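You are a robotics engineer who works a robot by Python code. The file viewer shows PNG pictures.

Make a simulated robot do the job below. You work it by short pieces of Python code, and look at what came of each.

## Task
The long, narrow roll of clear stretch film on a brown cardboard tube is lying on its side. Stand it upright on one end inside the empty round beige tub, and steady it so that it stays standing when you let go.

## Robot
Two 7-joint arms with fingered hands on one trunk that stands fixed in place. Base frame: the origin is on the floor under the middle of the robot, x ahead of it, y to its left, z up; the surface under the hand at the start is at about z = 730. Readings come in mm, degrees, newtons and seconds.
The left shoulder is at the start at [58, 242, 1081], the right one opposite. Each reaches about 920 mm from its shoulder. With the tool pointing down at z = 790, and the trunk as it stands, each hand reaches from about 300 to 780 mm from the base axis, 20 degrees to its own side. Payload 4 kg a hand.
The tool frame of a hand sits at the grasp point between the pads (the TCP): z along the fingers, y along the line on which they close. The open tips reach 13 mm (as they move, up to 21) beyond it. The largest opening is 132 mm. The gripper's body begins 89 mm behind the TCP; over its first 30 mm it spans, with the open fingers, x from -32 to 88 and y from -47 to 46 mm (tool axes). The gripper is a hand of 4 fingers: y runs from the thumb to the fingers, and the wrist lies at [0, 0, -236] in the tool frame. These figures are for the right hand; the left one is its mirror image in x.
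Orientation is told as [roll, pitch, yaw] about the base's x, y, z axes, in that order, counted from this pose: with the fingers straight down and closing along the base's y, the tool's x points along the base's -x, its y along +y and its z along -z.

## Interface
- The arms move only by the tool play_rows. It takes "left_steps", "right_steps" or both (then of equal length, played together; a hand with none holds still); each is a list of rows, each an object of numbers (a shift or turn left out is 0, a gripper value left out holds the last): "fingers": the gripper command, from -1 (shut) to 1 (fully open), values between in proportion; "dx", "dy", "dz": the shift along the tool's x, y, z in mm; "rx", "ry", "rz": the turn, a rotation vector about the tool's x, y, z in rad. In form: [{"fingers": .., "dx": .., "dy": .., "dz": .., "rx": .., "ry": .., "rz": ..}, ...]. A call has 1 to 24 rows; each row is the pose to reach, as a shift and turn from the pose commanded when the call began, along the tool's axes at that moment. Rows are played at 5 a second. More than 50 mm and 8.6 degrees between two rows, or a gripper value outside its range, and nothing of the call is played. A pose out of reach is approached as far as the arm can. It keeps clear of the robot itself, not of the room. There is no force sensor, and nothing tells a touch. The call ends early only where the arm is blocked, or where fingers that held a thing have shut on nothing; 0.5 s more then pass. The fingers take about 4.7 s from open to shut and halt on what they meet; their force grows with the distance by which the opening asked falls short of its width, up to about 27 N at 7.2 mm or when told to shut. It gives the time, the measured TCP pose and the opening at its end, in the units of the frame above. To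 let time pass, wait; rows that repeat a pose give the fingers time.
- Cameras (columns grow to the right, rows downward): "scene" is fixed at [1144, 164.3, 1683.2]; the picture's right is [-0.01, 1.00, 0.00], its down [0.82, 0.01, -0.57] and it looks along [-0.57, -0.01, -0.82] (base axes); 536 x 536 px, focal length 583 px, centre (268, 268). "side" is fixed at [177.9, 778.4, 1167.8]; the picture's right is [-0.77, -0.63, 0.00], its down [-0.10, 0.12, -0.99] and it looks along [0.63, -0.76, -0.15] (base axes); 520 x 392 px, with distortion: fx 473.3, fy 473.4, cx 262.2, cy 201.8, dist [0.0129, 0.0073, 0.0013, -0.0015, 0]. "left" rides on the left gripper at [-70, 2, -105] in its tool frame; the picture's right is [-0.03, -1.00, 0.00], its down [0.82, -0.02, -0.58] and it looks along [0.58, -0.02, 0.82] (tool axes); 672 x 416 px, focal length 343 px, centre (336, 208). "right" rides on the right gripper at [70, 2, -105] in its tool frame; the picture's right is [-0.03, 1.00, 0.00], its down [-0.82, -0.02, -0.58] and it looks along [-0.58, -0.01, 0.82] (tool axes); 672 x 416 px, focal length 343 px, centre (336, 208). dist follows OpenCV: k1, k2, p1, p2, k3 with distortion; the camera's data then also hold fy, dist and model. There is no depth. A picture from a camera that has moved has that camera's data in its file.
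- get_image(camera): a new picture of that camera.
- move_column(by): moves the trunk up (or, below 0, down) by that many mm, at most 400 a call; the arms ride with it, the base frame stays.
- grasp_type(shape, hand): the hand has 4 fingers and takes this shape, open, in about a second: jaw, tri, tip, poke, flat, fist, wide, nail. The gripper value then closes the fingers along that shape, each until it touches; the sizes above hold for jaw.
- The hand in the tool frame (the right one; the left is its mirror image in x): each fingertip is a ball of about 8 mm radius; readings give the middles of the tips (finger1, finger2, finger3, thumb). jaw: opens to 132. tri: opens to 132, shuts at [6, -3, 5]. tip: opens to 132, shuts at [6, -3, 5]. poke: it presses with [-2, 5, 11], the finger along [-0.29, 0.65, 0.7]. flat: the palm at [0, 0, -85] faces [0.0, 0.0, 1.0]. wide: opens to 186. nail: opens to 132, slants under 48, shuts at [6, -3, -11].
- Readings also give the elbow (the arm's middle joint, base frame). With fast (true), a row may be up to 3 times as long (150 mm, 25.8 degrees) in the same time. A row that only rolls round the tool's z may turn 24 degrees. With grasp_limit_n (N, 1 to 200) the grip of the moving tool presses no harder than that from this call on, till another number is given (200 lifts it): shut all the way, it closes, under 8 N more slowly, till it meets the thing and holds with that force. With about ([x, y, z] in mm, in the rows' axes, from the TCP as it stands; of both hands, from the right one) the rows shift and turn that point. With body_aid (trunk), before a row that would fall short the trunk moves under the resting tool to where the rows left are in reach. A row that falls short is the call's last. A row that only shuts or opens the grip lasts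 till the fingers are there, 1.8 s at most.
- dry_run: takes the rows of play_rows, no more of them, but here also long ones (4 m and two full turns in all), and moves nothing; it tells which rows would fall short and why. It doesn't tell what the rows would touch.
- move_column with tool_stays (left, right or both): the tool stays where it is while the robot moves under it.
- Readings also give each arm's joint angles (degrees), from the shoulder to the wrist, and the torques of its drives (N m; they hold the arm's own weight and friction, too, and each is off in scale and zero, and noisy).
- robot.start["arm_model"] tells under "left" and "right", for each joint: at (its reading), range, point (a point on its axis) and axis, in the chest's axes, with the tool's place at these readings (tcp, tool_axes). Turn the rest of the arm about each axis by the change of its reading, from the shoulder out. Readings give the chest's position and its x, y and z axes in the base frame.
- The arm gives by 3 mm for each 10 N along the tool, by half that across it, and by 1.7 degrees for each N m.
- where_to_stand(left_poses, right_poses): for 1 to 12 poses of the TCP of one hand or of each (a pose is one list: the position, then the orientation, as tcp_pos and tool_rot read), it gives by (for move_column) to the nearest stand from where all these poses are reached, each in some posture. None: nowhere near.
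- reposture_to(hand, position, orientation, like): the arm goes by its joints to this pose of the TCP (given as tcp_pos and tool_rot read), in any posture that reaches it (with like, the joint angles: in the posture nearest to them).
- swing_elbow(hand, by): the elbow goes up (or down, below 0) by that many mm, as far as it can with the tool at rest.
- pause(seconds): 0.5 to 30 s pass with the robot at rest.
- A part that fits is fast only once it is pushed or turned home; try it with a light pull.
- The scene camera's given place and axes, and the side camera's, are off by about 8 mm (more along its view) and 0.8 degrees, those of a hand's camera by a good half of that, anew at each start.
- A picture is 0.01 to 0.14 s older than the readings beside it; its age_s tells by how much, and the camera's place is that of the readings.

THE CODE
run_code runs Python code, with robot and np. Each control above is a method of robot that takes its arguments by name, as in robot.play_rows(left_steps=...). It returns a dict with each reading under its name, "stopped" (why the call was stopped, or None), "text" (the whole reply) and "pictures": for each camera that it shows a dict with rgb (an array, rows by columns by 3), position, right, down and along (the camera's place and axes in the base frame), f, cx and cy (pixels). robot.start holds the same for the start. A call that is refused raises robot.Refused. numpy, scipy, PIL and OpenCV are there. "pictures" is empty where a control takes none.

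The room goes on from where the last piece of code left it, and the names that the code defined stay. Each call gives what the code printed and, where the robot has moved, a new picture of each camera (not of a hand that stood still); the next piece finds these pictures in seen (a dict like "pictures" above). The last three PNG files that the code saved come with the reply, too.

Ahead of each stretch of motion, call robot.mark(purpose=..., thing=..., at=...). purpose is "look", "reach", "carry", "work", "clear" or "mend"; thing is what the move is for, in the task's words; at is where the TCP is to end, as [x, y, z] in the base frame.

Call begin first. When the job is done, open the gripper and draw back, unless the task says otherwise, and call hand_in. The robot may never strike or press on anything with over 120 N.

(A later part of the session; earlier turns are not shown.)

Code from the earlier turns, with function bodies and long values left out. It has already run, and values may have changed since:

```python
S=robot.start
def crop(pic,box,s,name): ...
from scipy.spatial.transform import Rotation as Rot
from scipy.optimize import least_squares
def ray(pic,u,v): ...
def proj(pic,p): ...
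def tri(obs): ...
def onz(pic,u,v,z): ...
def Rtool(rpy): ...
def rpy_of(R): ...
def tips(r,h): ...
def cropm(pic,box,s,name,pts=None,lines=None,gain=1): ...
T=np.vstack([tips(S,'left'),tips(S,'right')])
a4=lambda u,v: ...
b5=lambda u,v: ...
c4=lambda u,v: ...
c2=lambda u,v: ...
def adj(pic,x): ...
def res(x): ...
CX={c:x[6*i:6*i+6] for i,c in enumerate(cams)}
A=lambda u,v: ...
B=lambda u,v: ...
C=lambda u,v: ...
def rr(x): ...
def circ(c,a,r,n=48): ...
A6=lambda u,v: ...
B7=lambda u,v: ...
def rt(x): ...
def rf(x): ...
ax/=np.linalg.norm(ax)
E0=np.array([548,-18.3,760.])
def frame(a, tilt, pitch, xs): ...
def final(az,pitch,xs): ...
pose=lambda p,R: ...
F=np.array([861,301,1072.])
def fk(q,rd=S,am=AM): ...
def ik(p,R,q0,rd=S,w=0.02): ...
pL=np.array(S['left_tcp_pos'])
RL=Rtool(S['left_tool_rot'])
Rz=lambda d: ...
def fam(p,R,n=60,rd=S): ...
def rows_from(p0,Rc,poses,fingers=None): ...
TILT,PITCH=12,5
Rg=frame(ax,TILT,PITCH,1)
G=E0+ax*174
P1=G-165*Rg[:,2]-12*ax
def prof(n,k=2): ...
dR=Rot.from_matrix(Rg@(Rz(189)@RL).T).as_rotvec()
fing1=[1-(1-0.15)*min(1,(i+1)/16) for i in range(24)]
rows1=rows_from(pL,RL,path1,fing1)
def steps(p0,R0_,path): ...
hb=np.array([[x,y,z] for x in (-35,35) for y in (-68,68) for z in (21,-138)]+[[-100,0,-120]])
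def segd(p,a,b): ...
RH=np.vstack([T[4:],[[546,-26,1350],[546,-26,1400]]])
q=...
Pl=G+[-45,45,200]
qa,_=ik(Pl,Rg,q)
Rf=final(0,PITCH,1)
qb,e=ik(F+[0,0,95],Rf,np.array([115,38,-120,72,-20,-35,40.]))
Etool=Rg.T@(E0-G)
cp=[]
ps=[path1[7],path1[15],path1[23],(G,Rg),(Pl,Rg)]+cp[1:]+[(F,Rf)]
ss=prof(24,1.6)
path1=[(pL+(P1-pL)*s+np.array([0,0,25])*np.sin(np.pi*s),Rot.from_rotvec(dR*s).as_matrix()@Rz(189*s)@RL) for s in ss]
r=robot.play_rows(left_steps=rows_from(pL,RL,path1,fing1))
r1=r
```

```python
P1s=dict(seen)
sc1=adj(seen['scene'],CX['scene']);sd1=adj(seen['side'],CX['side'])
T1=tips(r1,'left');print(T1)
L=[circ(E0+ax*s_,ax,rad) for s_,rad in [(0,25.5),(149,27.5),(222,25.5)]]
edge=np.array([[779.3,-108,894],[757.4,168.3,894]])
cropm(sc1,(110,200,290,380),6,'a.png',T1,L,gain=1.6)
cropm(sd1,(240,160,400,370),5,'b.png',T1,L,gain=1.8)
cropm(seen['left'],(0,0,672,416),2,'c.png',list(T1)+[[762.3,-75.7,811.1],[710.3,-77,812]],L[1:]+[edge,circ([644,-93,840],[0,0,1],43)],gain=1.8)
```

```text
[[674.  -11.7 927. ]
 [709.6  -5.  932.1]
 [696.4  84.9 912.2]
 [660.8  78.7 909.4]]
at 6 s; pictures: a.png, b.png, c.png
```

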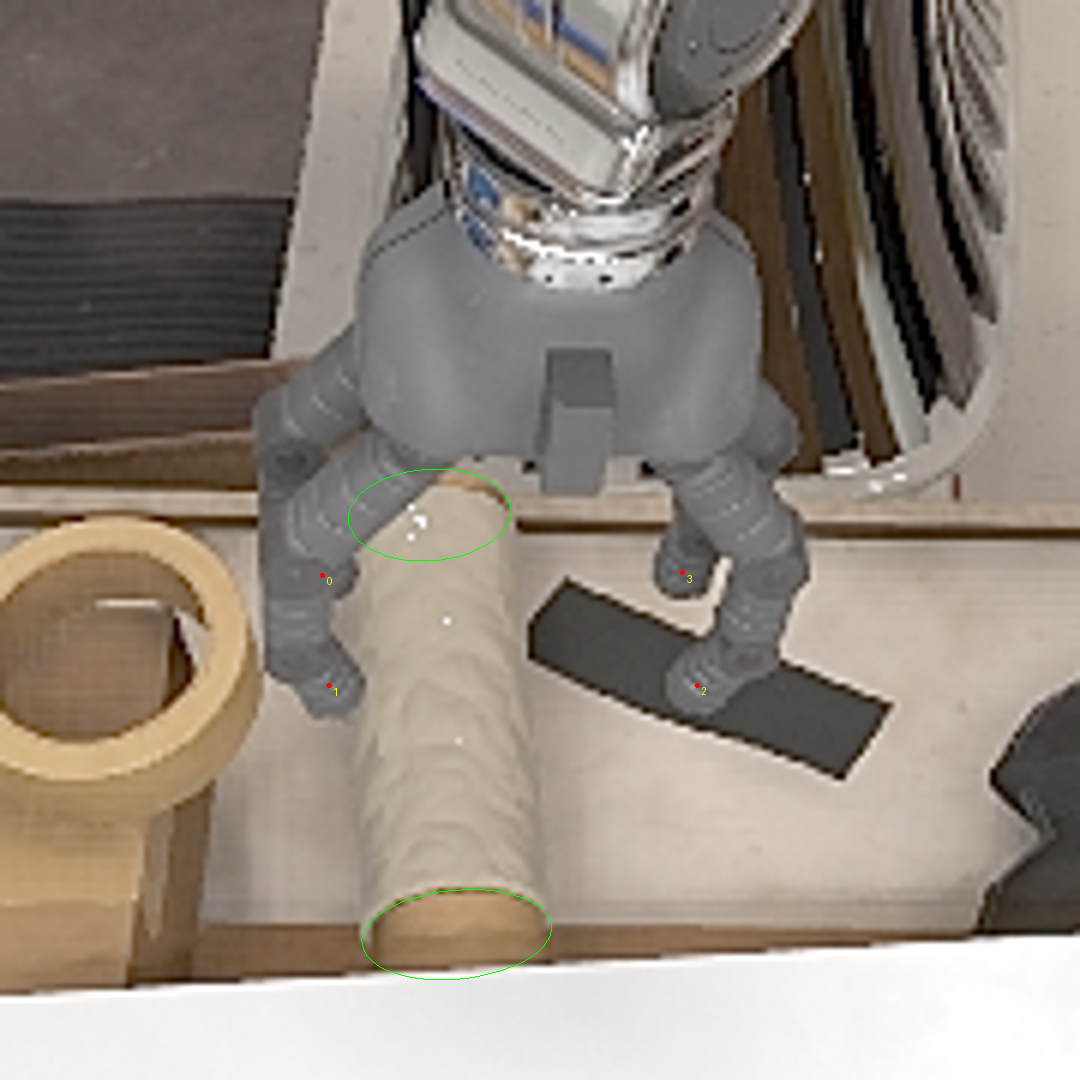

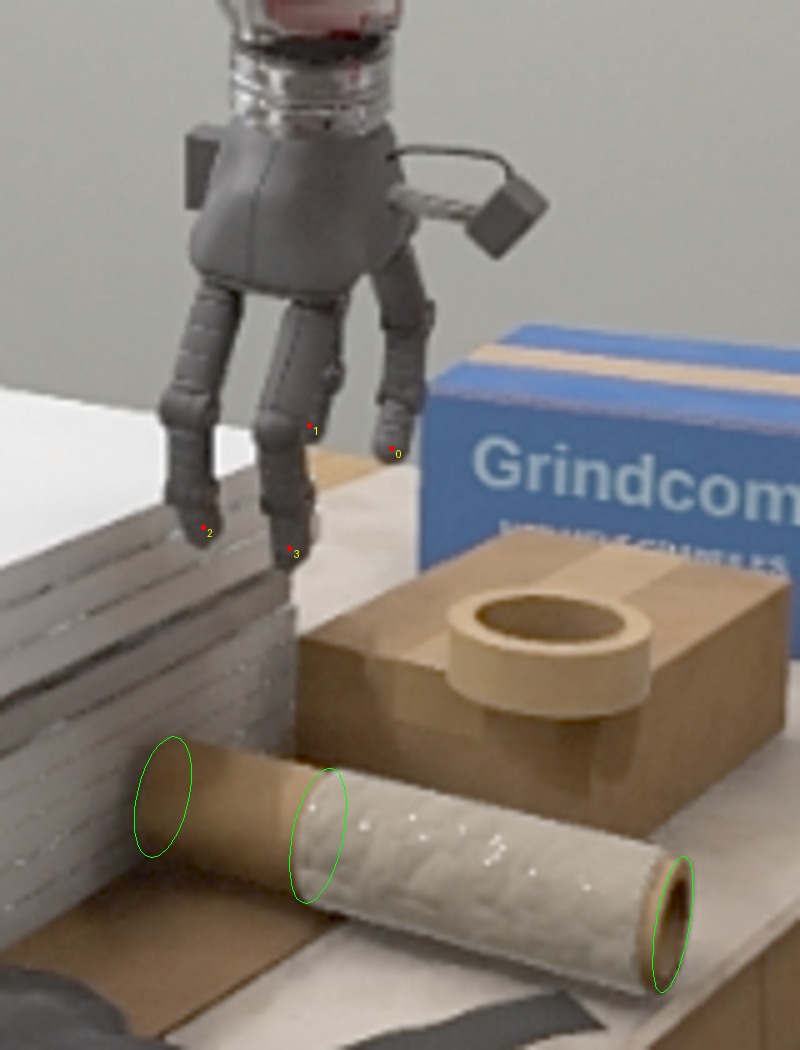

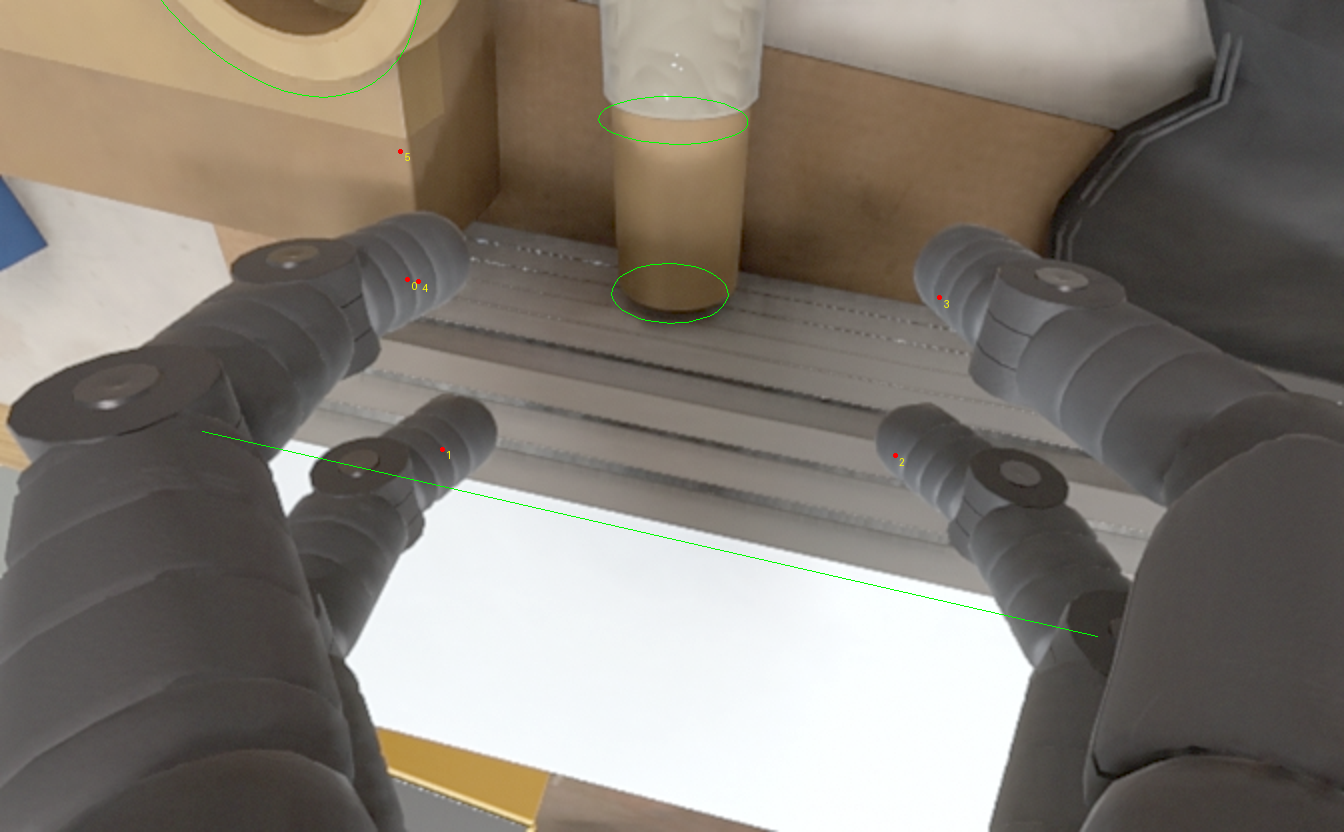

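```python
p1=np.array(r1['left_tcp_pos']);R1=Rtool(r1['left_tool_rot'])
a6=lambda u,v:(sc1,110+u/6,200+v/6); b5_=lambda u,v:(sd1,240+u/5,160+v/5)
HP={}
for n,o in {'bump_bot':[a6(598,494),b5_(187,208)],'bump_top':[a6(612,406),b5_(185,133)],'knuckle2':[a6(768,560),b5_(188,410)],'dist2':[a6(748,660),b5_(190,497)],'knuckle0':[a6(288,432),b5_(408,313)]}.items():
    p,e=tri(o);HP[n]=R1.T@(p-p1);print(n,HP[n],e)
# left camera fit
lc=P1s['left']
obs=[((425,255),T1[0],3),((459,430),T1[1],3),((912,438),T1[2],3),((960,270),T1[3],3),((407,138),[710.3,-77,812],1),((47,245),None,0)]
def rl(x):
    c=adj(lc,x);r=[x/[4,4,6,.5,.5,.5]]
    for (u,v),p,s in obs:
        if p is not None: r.append((proj(c,p)-[u/2,v/2])/s)
    for u,v in [(470,477),(990,598)]:
        q=onz(c,u/2,v/2,894);r.append([(q[0]-(779.3-0.0795*(q[1]+108)))/1.])
    for u,v in [(320,80),(200,35),(410,30)]:
        q=onz(c,u/2,v/2,840);r.append([(np.linalg.norm(q[:2]-[644.3,-92.7])-42.7)/1.])
    return np.concatenate(r)
s=least_squares(rl,np.zeros(6));CX['left']=s.x;print(s.x,s.fun)
lc1=adj(lc,s.x)
cropm(lc1,(200,0,500,260),4,'c.png',T1,L[1:]+[edge,edge-[0,0,16],edge-[0,0,32],edge-[0,0,48],edge-[0,0,158]],gain=1.8)
for pt in (5,7,8):
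    Rg_=frame(ax,12,pt,1);tc=G-3*Rg_[:,2]
    for n,h in list(HP.items())+[('bump2',HP['bump_bot']*[1,-1,1])]:
        w=tc+Rg_@h;print(pt,n,w,'to top edge',round(779.3-0.0795*(w[1]+108)-w[0],1),'ring',round(np.linalg.norm(w[:2]-[644,-93])-43,1))
```

```text
bump_bot [  47.2   -6.3 -104. ] [0.1, 0.1]
bump_top [  48.1   -6.2 -134.3] [0.2, 0.2]
knuckle2 [ 19.9 -56.6 -47.3] [0.4, 0.4]
dist2 [ 20.5 -56.   -9.9] [1.8, 1.8]
knuckle0 [-18.6  58.  -49. ] [0.2, 0.2]
[-2.7  3.2  1.8 -0.2 -0.   0.4] [-0.7  0.8  0.3 -0.3 -0.1  0.7 -1.   0.6 -0.9  0.5  0.  -0.2 -0.1  0.5
 -0.9  0.5 -1.6  1.3 -0.7  3.3 -0.3]
5 bump_bot [750.5  43.7 870.7] to top edge 16.7 ring 130.3
5 bump_top [747.3  49.4 900.3] to top edge 19.5 ring 132.9
5 knuckle2 [723.9  76.9 802.3] to top edge 40.7 ring 144.7
5 dist2 [729.7  69.4 766.1] to top edge 35.5 ring 140.6
5 knuckle0 [703.2 -40.3 823.9] to top edge 70.7 ring 36.3
5 bump2 [752.5  31.4 873.3] to top edge 15.8 ring 122.1
7 bump_bot [746.6  43.3 871.8] to top edge 20.6 ring 127.6
7 bump_top [742.3  48.8 901.4] to top edge 24.5 ring 129.6
7 knuckle2 [722.   76.7 802.7] to top edge 42.6 ring 143.8
7 dist2 [729.1  69.4 766.8] to top edge 36.1 ring 140.4
7 knuckle0 [701.6 -40.7 823. ] to top edge 72.4 ring 34.7
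7 bump2 [748.6  31.1 874.5] to top edge 19.7 ring 119.3
8 bump_bot [744.7  43.1 872.4] to top edge 22.6 ring 126.3
8 bump_top [739.8  48.5 901.8] to top edge 27.0 ring 127.9
8 knuckle2 [721.1  76.6 803. ] to top edge 43.5 ring 143.3
8 dist2 [728.9  69.4 767.1] to top edge 36.3 ring 140.3
8 knuckle0 [700.7 -41.  822.6] to top edge 73.2 ring 34.0
8 bump2 [746.6  30.9 875. ] to top edge 21.7 ring 117.9
at 6 s; pictures: c.png
```

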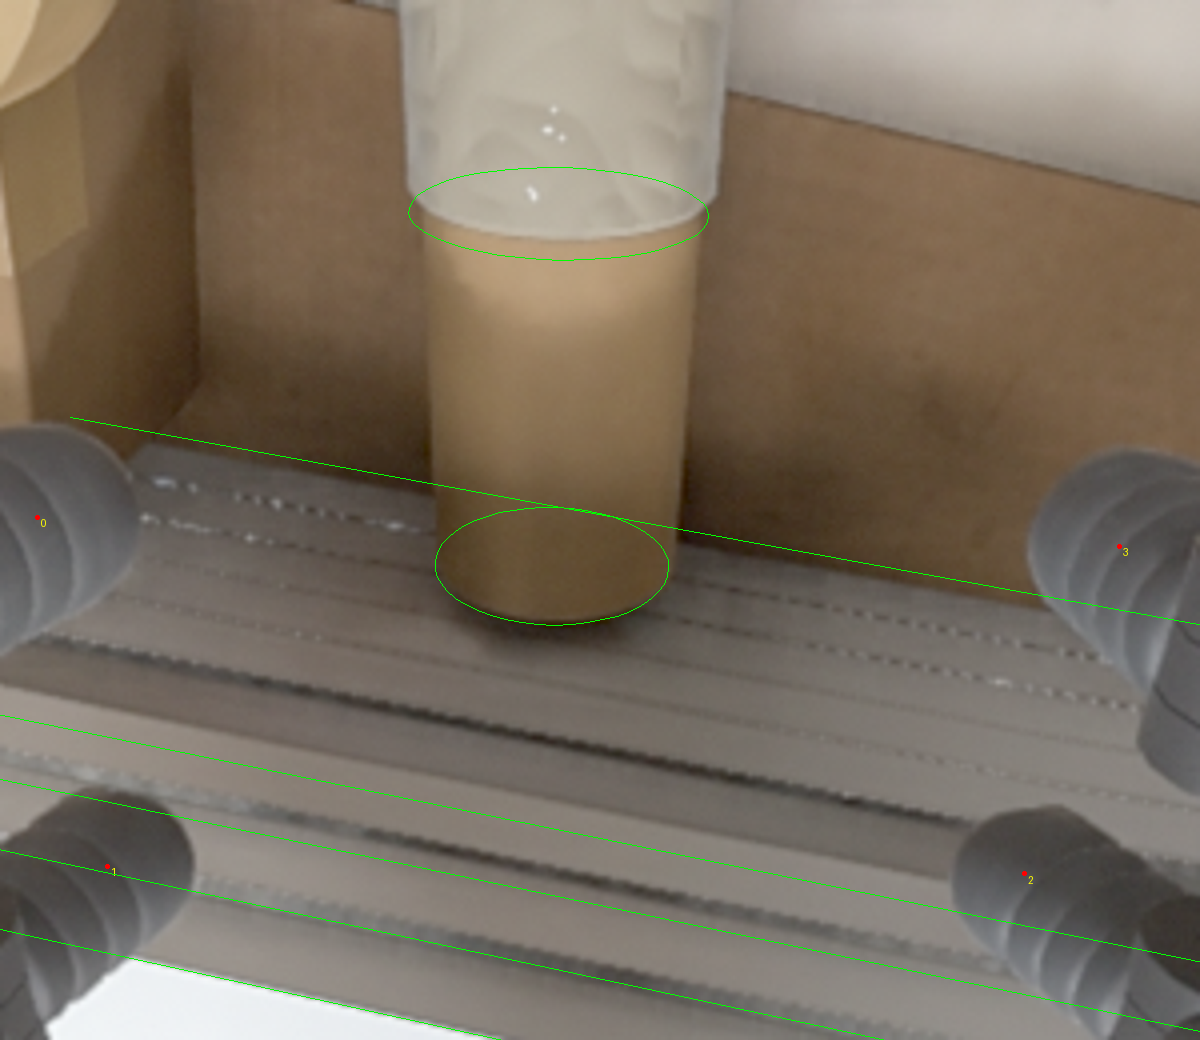

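```python
cmd=[np.array([684.2,38.0,924.7]),Rot.from_rotvec(0.5*Rot.from_matrix(R1@Rg.T).as_rotvec()).as_matrix()@Rg]
def play(path,fingers=None,**kw):
    global cmd
    r=robot.play_rows(left_steps=rows_from(cmd[0],cmd[1],path,fingers),**kw)
    cmd=[np.array(path[-1][0],float),path[-1][1]]
    print('stopped',r['stopped']);print('\n'.join(l for l in r['text'].split('\n') if not l.startswith('right')));print('cmd',cmd[0],rpy_of(cmd[1]))
    return r
def rint(Ra,Rb,s): return Rot.from_rotvec(s*Rot.from_matrix(Rb@Ra.T).as_rotvec()).as_matrix()@Ra
PITCH=6;Rg=frame(ax,TILT,PITCH,1);G=E0+ax*172+[0,0.5,0];TC=G-2*Rg[:,2]
ss=np.cumsum([10,20,26,26,24,20,16,11,7,3.]);ss/=ss[-1]
r2=play([(cmd[0]+(TC-cmd[0])*s,rint(cmd[1],Rg,min(1,2*s))) for s in ss])
def look(r,L=None,b1=(110,230,290,390),b2=(220,200,400,380),s1=6,s2=6):
    global scn,sdn,lcn
    pics={c:robot.get_image(camera=c)['pictures'][c] for c in ('scene','side','left')}
    scn,sdn,lcn=[adj(pics[c],CX[c]) for c in ('scene','side','left')]
    Tt=tips(r,'left')
    cropm(scn,b1,s1,'a.png',Tt,L,gain=1.4);cropm(sdn,b2,s2,'b.png',Tt,L,gain=1.7)
look(r2,L);print(tips(r2,'left'))
```

```text
stopped None
t: 8.6
left_tcp_pos: [716.5, 9.7, 765.2]
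left_tool_rot: [11.9, 6.9, -169.7]
left_opening: 76.4
left_shape: jaw
left_fingertips: [[-18.5, 46.8, 6.4], [18.0, 46.5, 5.1], [18.1, -46.5, 6.2], [-18.1, -46.3, 5.1]]
left_joint angles: [102.8, -0.3, -125.4, 42.5, -55.5, 57.2, 133.8]
left_joint torques: [25.45, -0.4, 4.53, -3.16, 0.26, -0.18, -0.06]
left_elbow: [410.7, 215.0, 1090.9]
left joints allow a turn about the tool's z of: [310.0, -40.0]
trunk travel left (down, up): [-309.0, 446.0]
chest position: [38.0, -0.1, 1082.7]
chest axes: [[0.9893, 0.0, -0.1456], [0.0, 1.0, -0.0001], [0.1456, 0.0001, 0.9893]]
cmd [717.5   9.7 765. ] [  12.1    6.9 -169.7]
[[706.5 -40.  766.3]
 [741.9 -33.  771.9]
 [728.1  56.8 751.8]
 [692.6  50.3 748.6]]
at 9 s; pictures: scene, left, side, a.png, b.png
```

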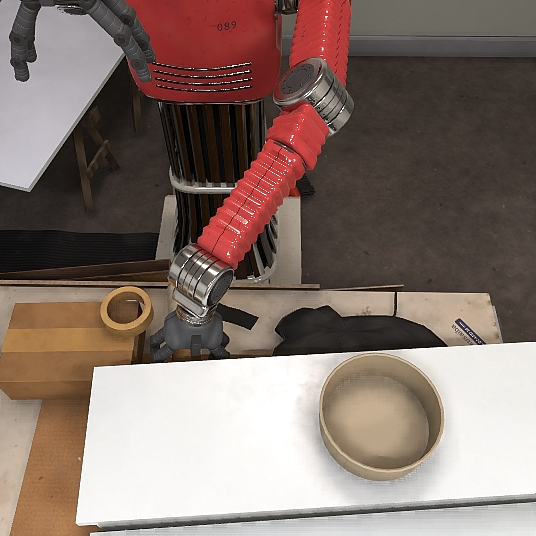

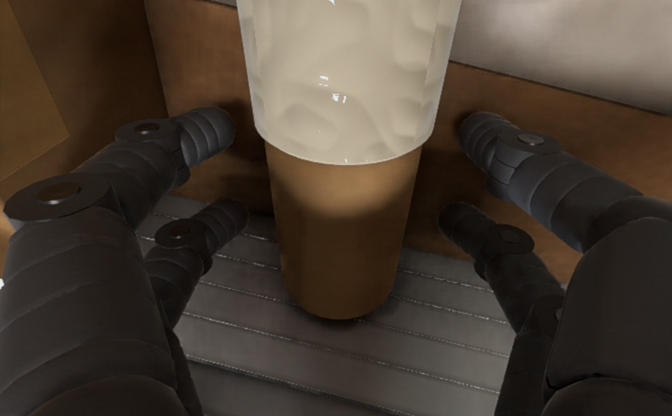

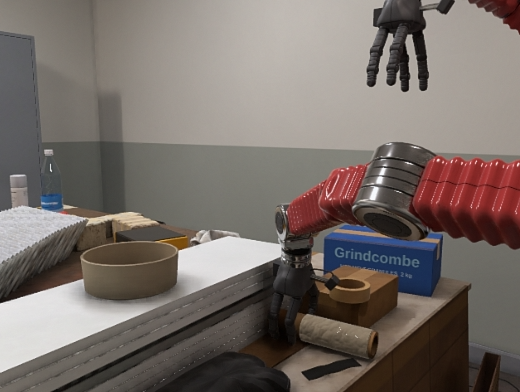

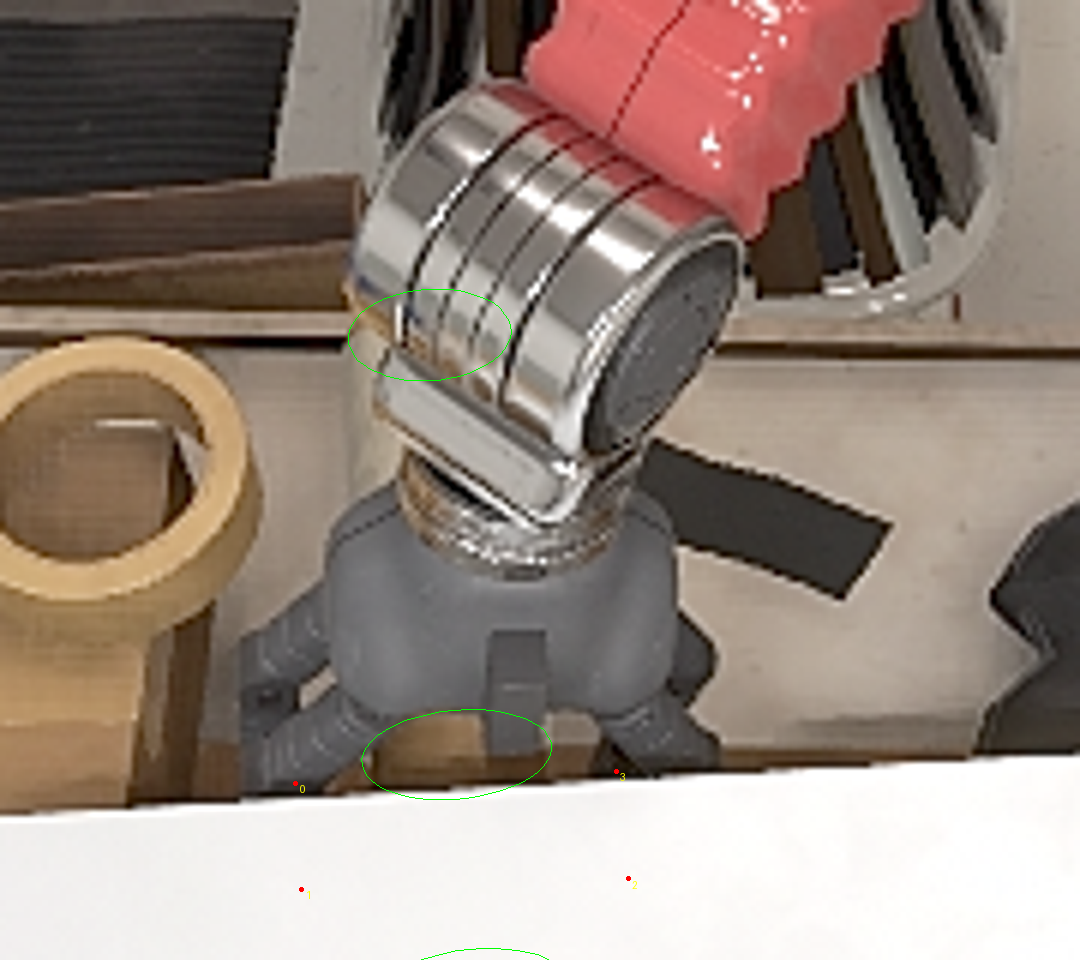

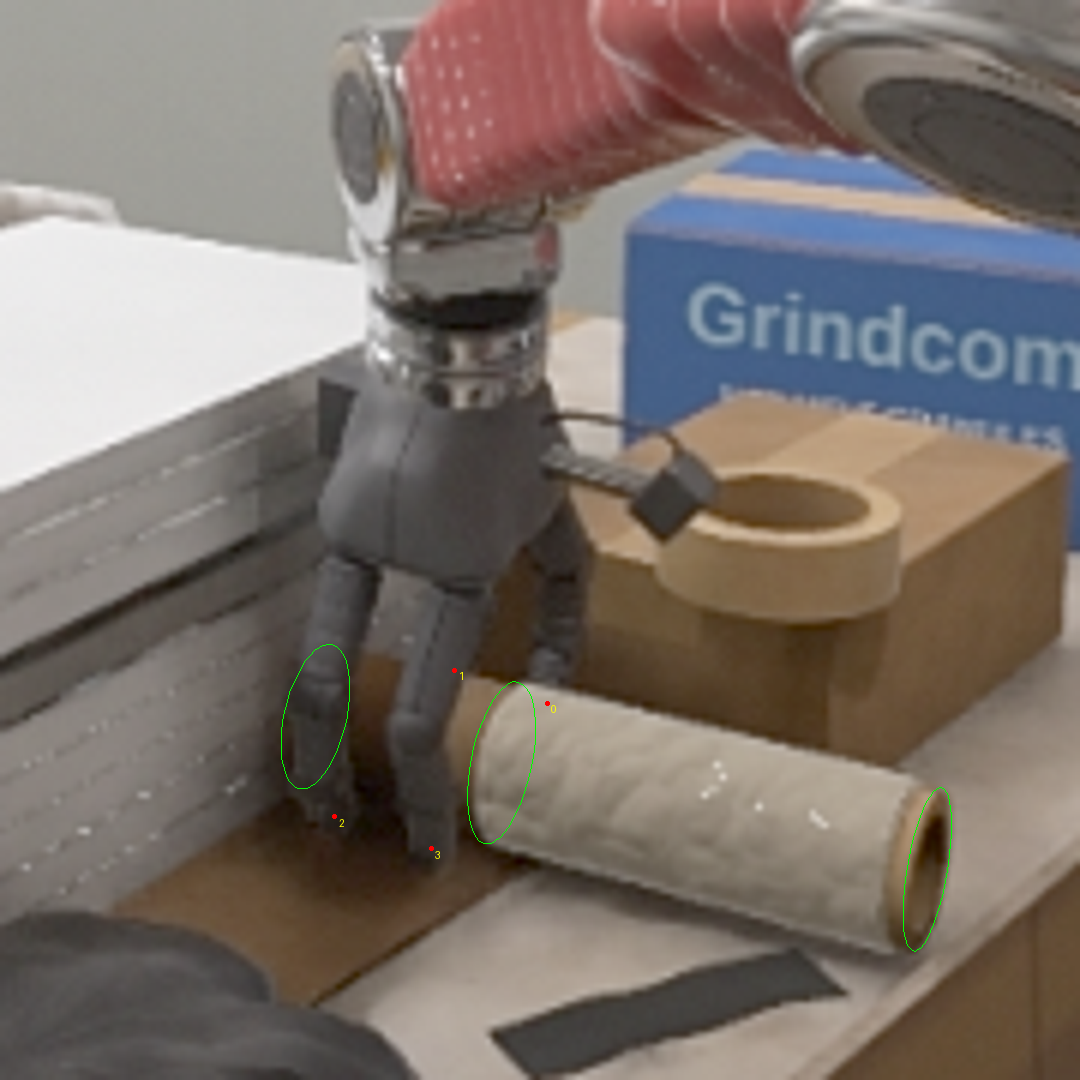

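```python
lc2=lcn
r3=play([(TC,Rg)]*2,fingers=-1)
look(r3,L)
cropm(lcn,(100,0,600,416),2.4,'c.png',tips(r3,'left'),L[1:],gain=1.6)
```

```text
stopped None
t: 10.5
left_tcp_pos: [717.2, 9.8, 764.3]
left_tool_rot: [11.8, 6.9, -169.7]
left_opening: 44.0
left_shape: jaw
left_fingertips: [[-17.9, 30.3, 5.9], [18.0, 31.0, 5.1], [17.8, -29.1, 4.9], [-17.7, -28.4, 4.6]]
left_joint angles: [102.8, -0.2, -125.5, 42.6, -55.5, 57.1, 133.8]
left_joint torques: [26.94, 0.24, 4.46, -2.94, 0.24, -0.28, 0.09]
left_elbow: [410.7, 215.0, 1090.9]
left joints allow a turn about the tool's z of: [310.0, -40.0]
trunk travel left (down, up): [-309.0, 446.0]
chest position: [38.2, -0.2, 1082.7]
chest axes: [[0.9893, 0.0, -0.1458], [0.0, 1.0, 0.0], [0.1458, 0.0, 0.9893]]
cmd [717.5   9.7 765. ] [  12.1    6.9 -169.7]
at 11 s; pictures: scene, left, side, a.png, b.png, c.png
```

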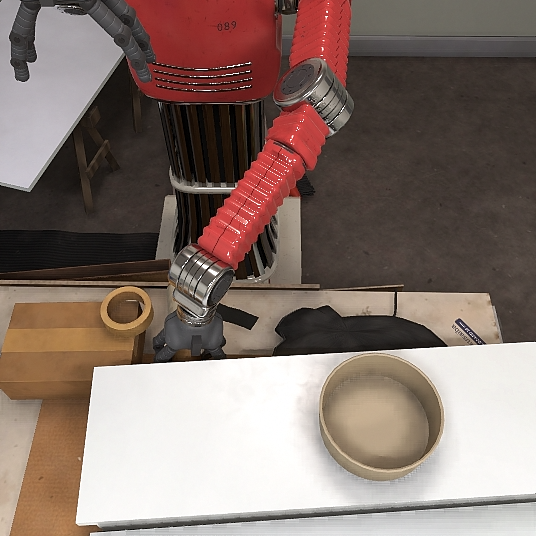

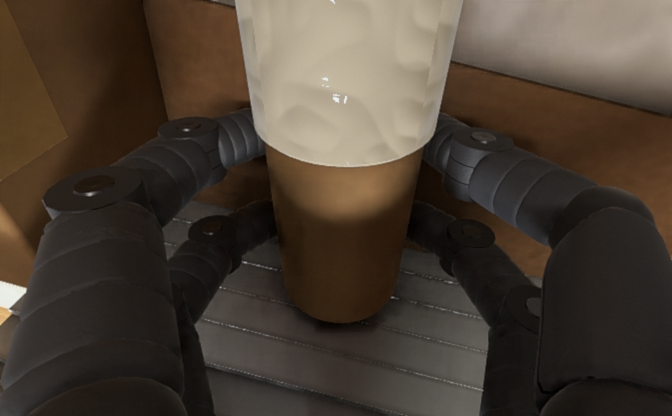

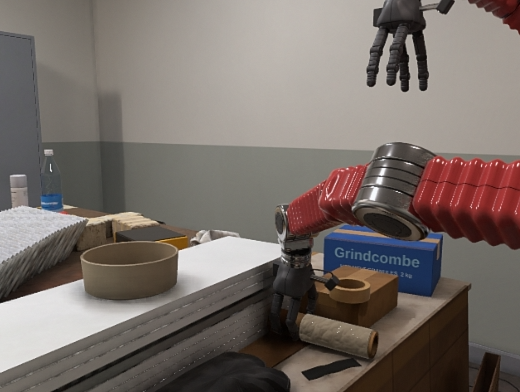

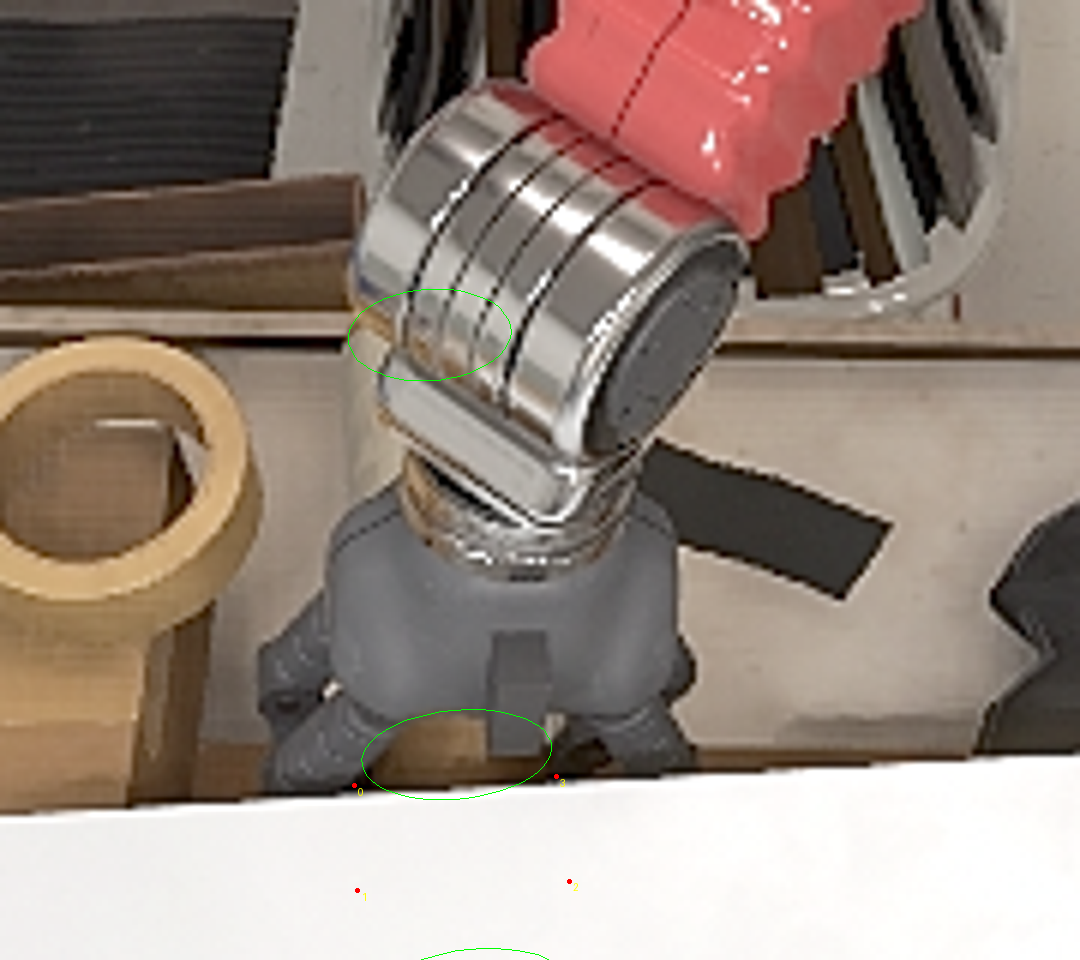

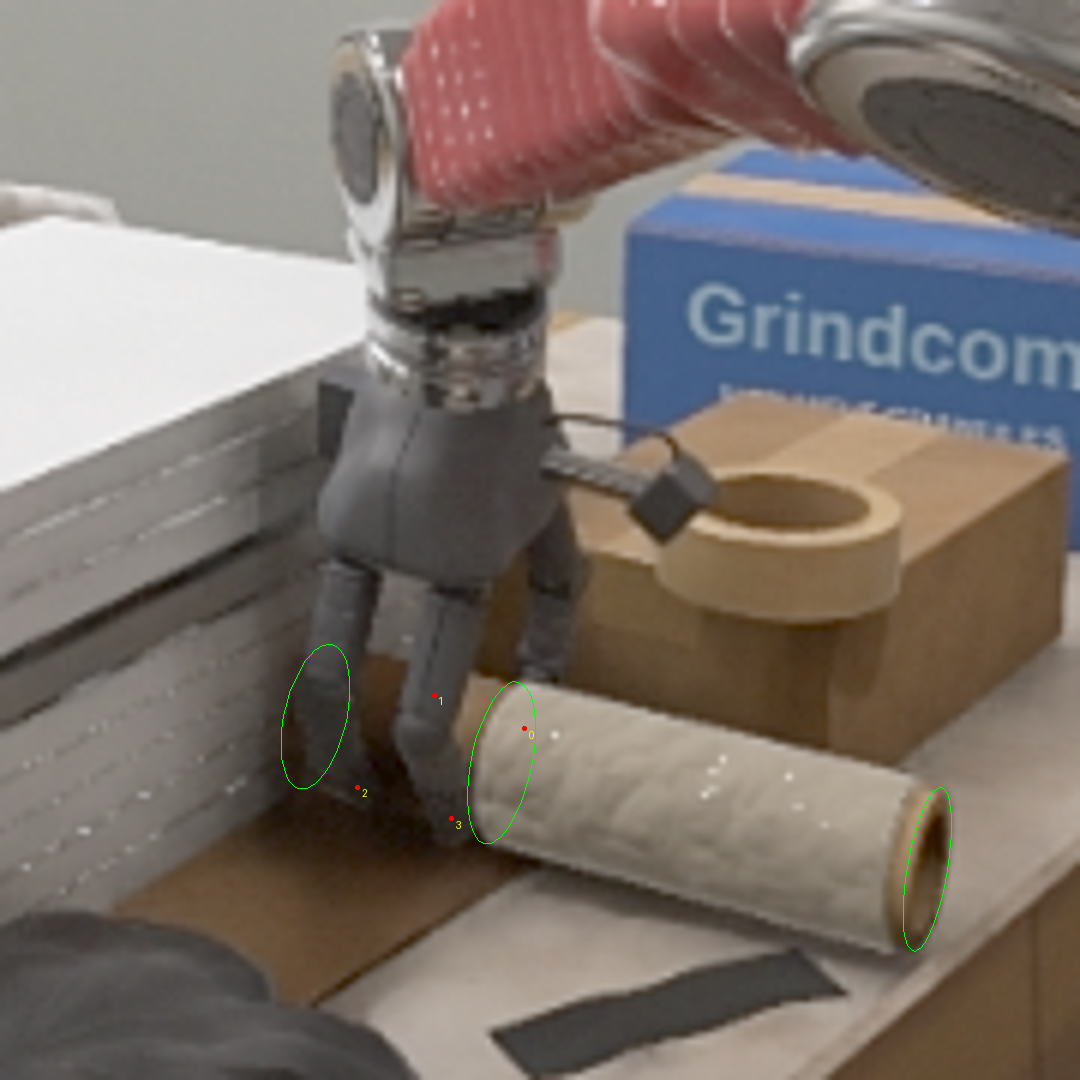

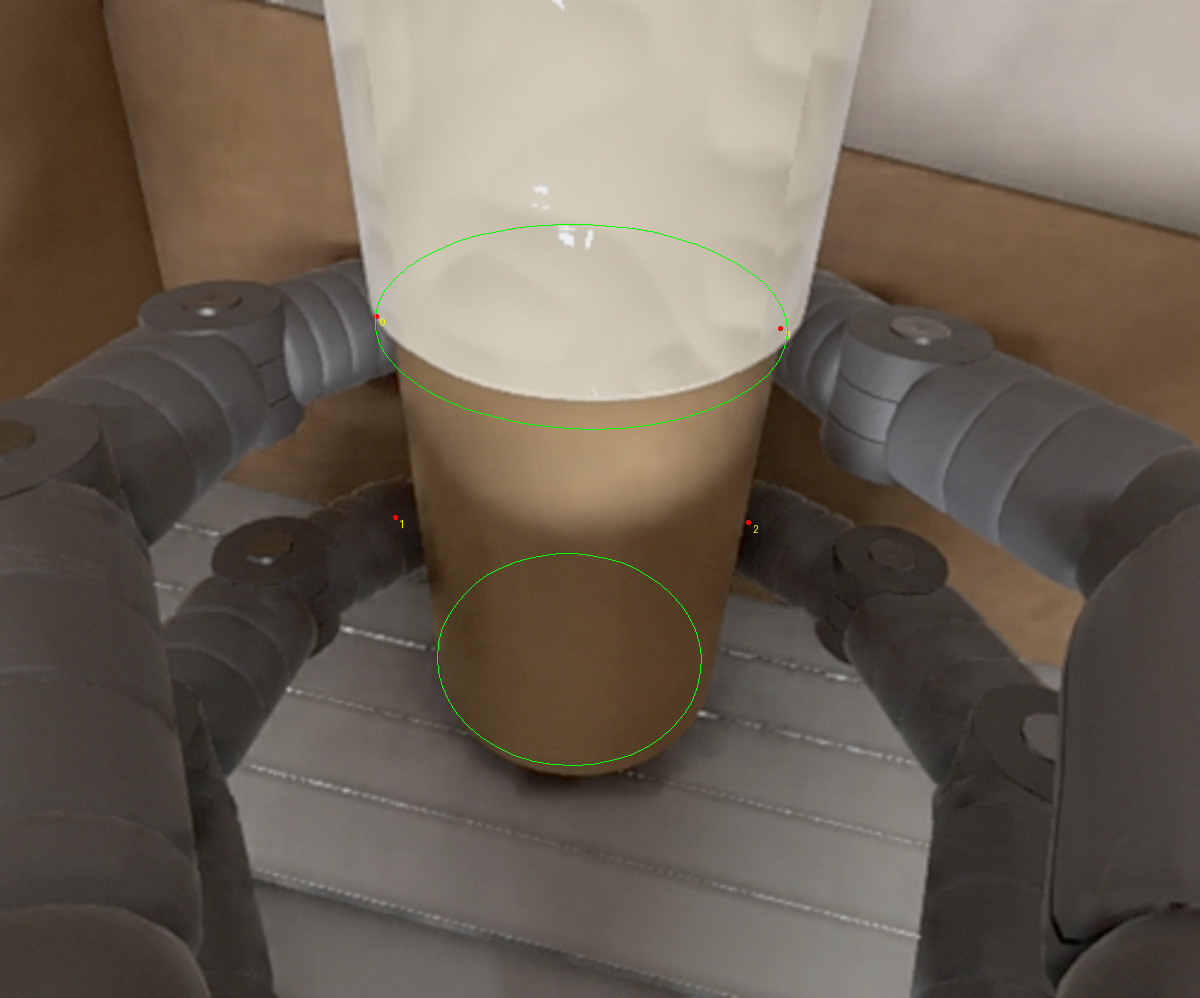

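```python
robot.mark(purpose='carry',thing='roll of clear stretch film',at=[860.,301.,1070.])
offs=[(-1,1,4),(-5,3,12),(-12,8,26),(-21,15,48),(-29,23,78),(-35,31,112),(-40,38,146),(-43,44,176),(-45,49,200),(-45,52,212)]
r4=play([(TC+np.array(o),Rg) for o in offs])
L4=[l+np.array(offs[-1]) for l in L]
look(r4,L4,b1=(100,130,280,320),b2=(230,130,410,310))
cropm(lcn,(100,0,600,416),2.4,'c.png',tips(r4,'left'),L4[1:],gain=1.6)
```

```text
stopped None
t: 12.9
left_tcp_pos: [673.3, 62.0, 976.4]
left_tool_rot: [11.9, 7.0, -169.7]
left_opening: 44.0
left_shape: jaw
left_fingertips: [[-17.9, 30.3, 5.9], [18.0, 31.0, 5.1], [17.8, -29.1, 4.9], [-17.7, -28.4, 4.6]]
left_joint angles: [126.8, 13.6, -121.4, 64.9, -52.5, 68.7, 140.1]
left_joint torques: [24.74, 0.67, 6.74, -3.69, 0.42, -0.18, -0.01]
left_elbow: [371.7, 300.3, 1233.8]
left joints allow a turn about the tool's z of: [320.0, -40.0]
trunk travel left (down, up): [-309.0, 446.0]
chest position: [38.1, -0.1, 1082.7]
chest axes: [[0.9893, 0.0, -0.1458], [0.0, 1.0, -0.0001], [0.1458, 0.0001, 0.9893]]
cmd [672.5  61.7 977. ] [  12.1    6.9 -169.7]
at 13 s; pictures: scene, left, side, a.png, b.png, c.png
```

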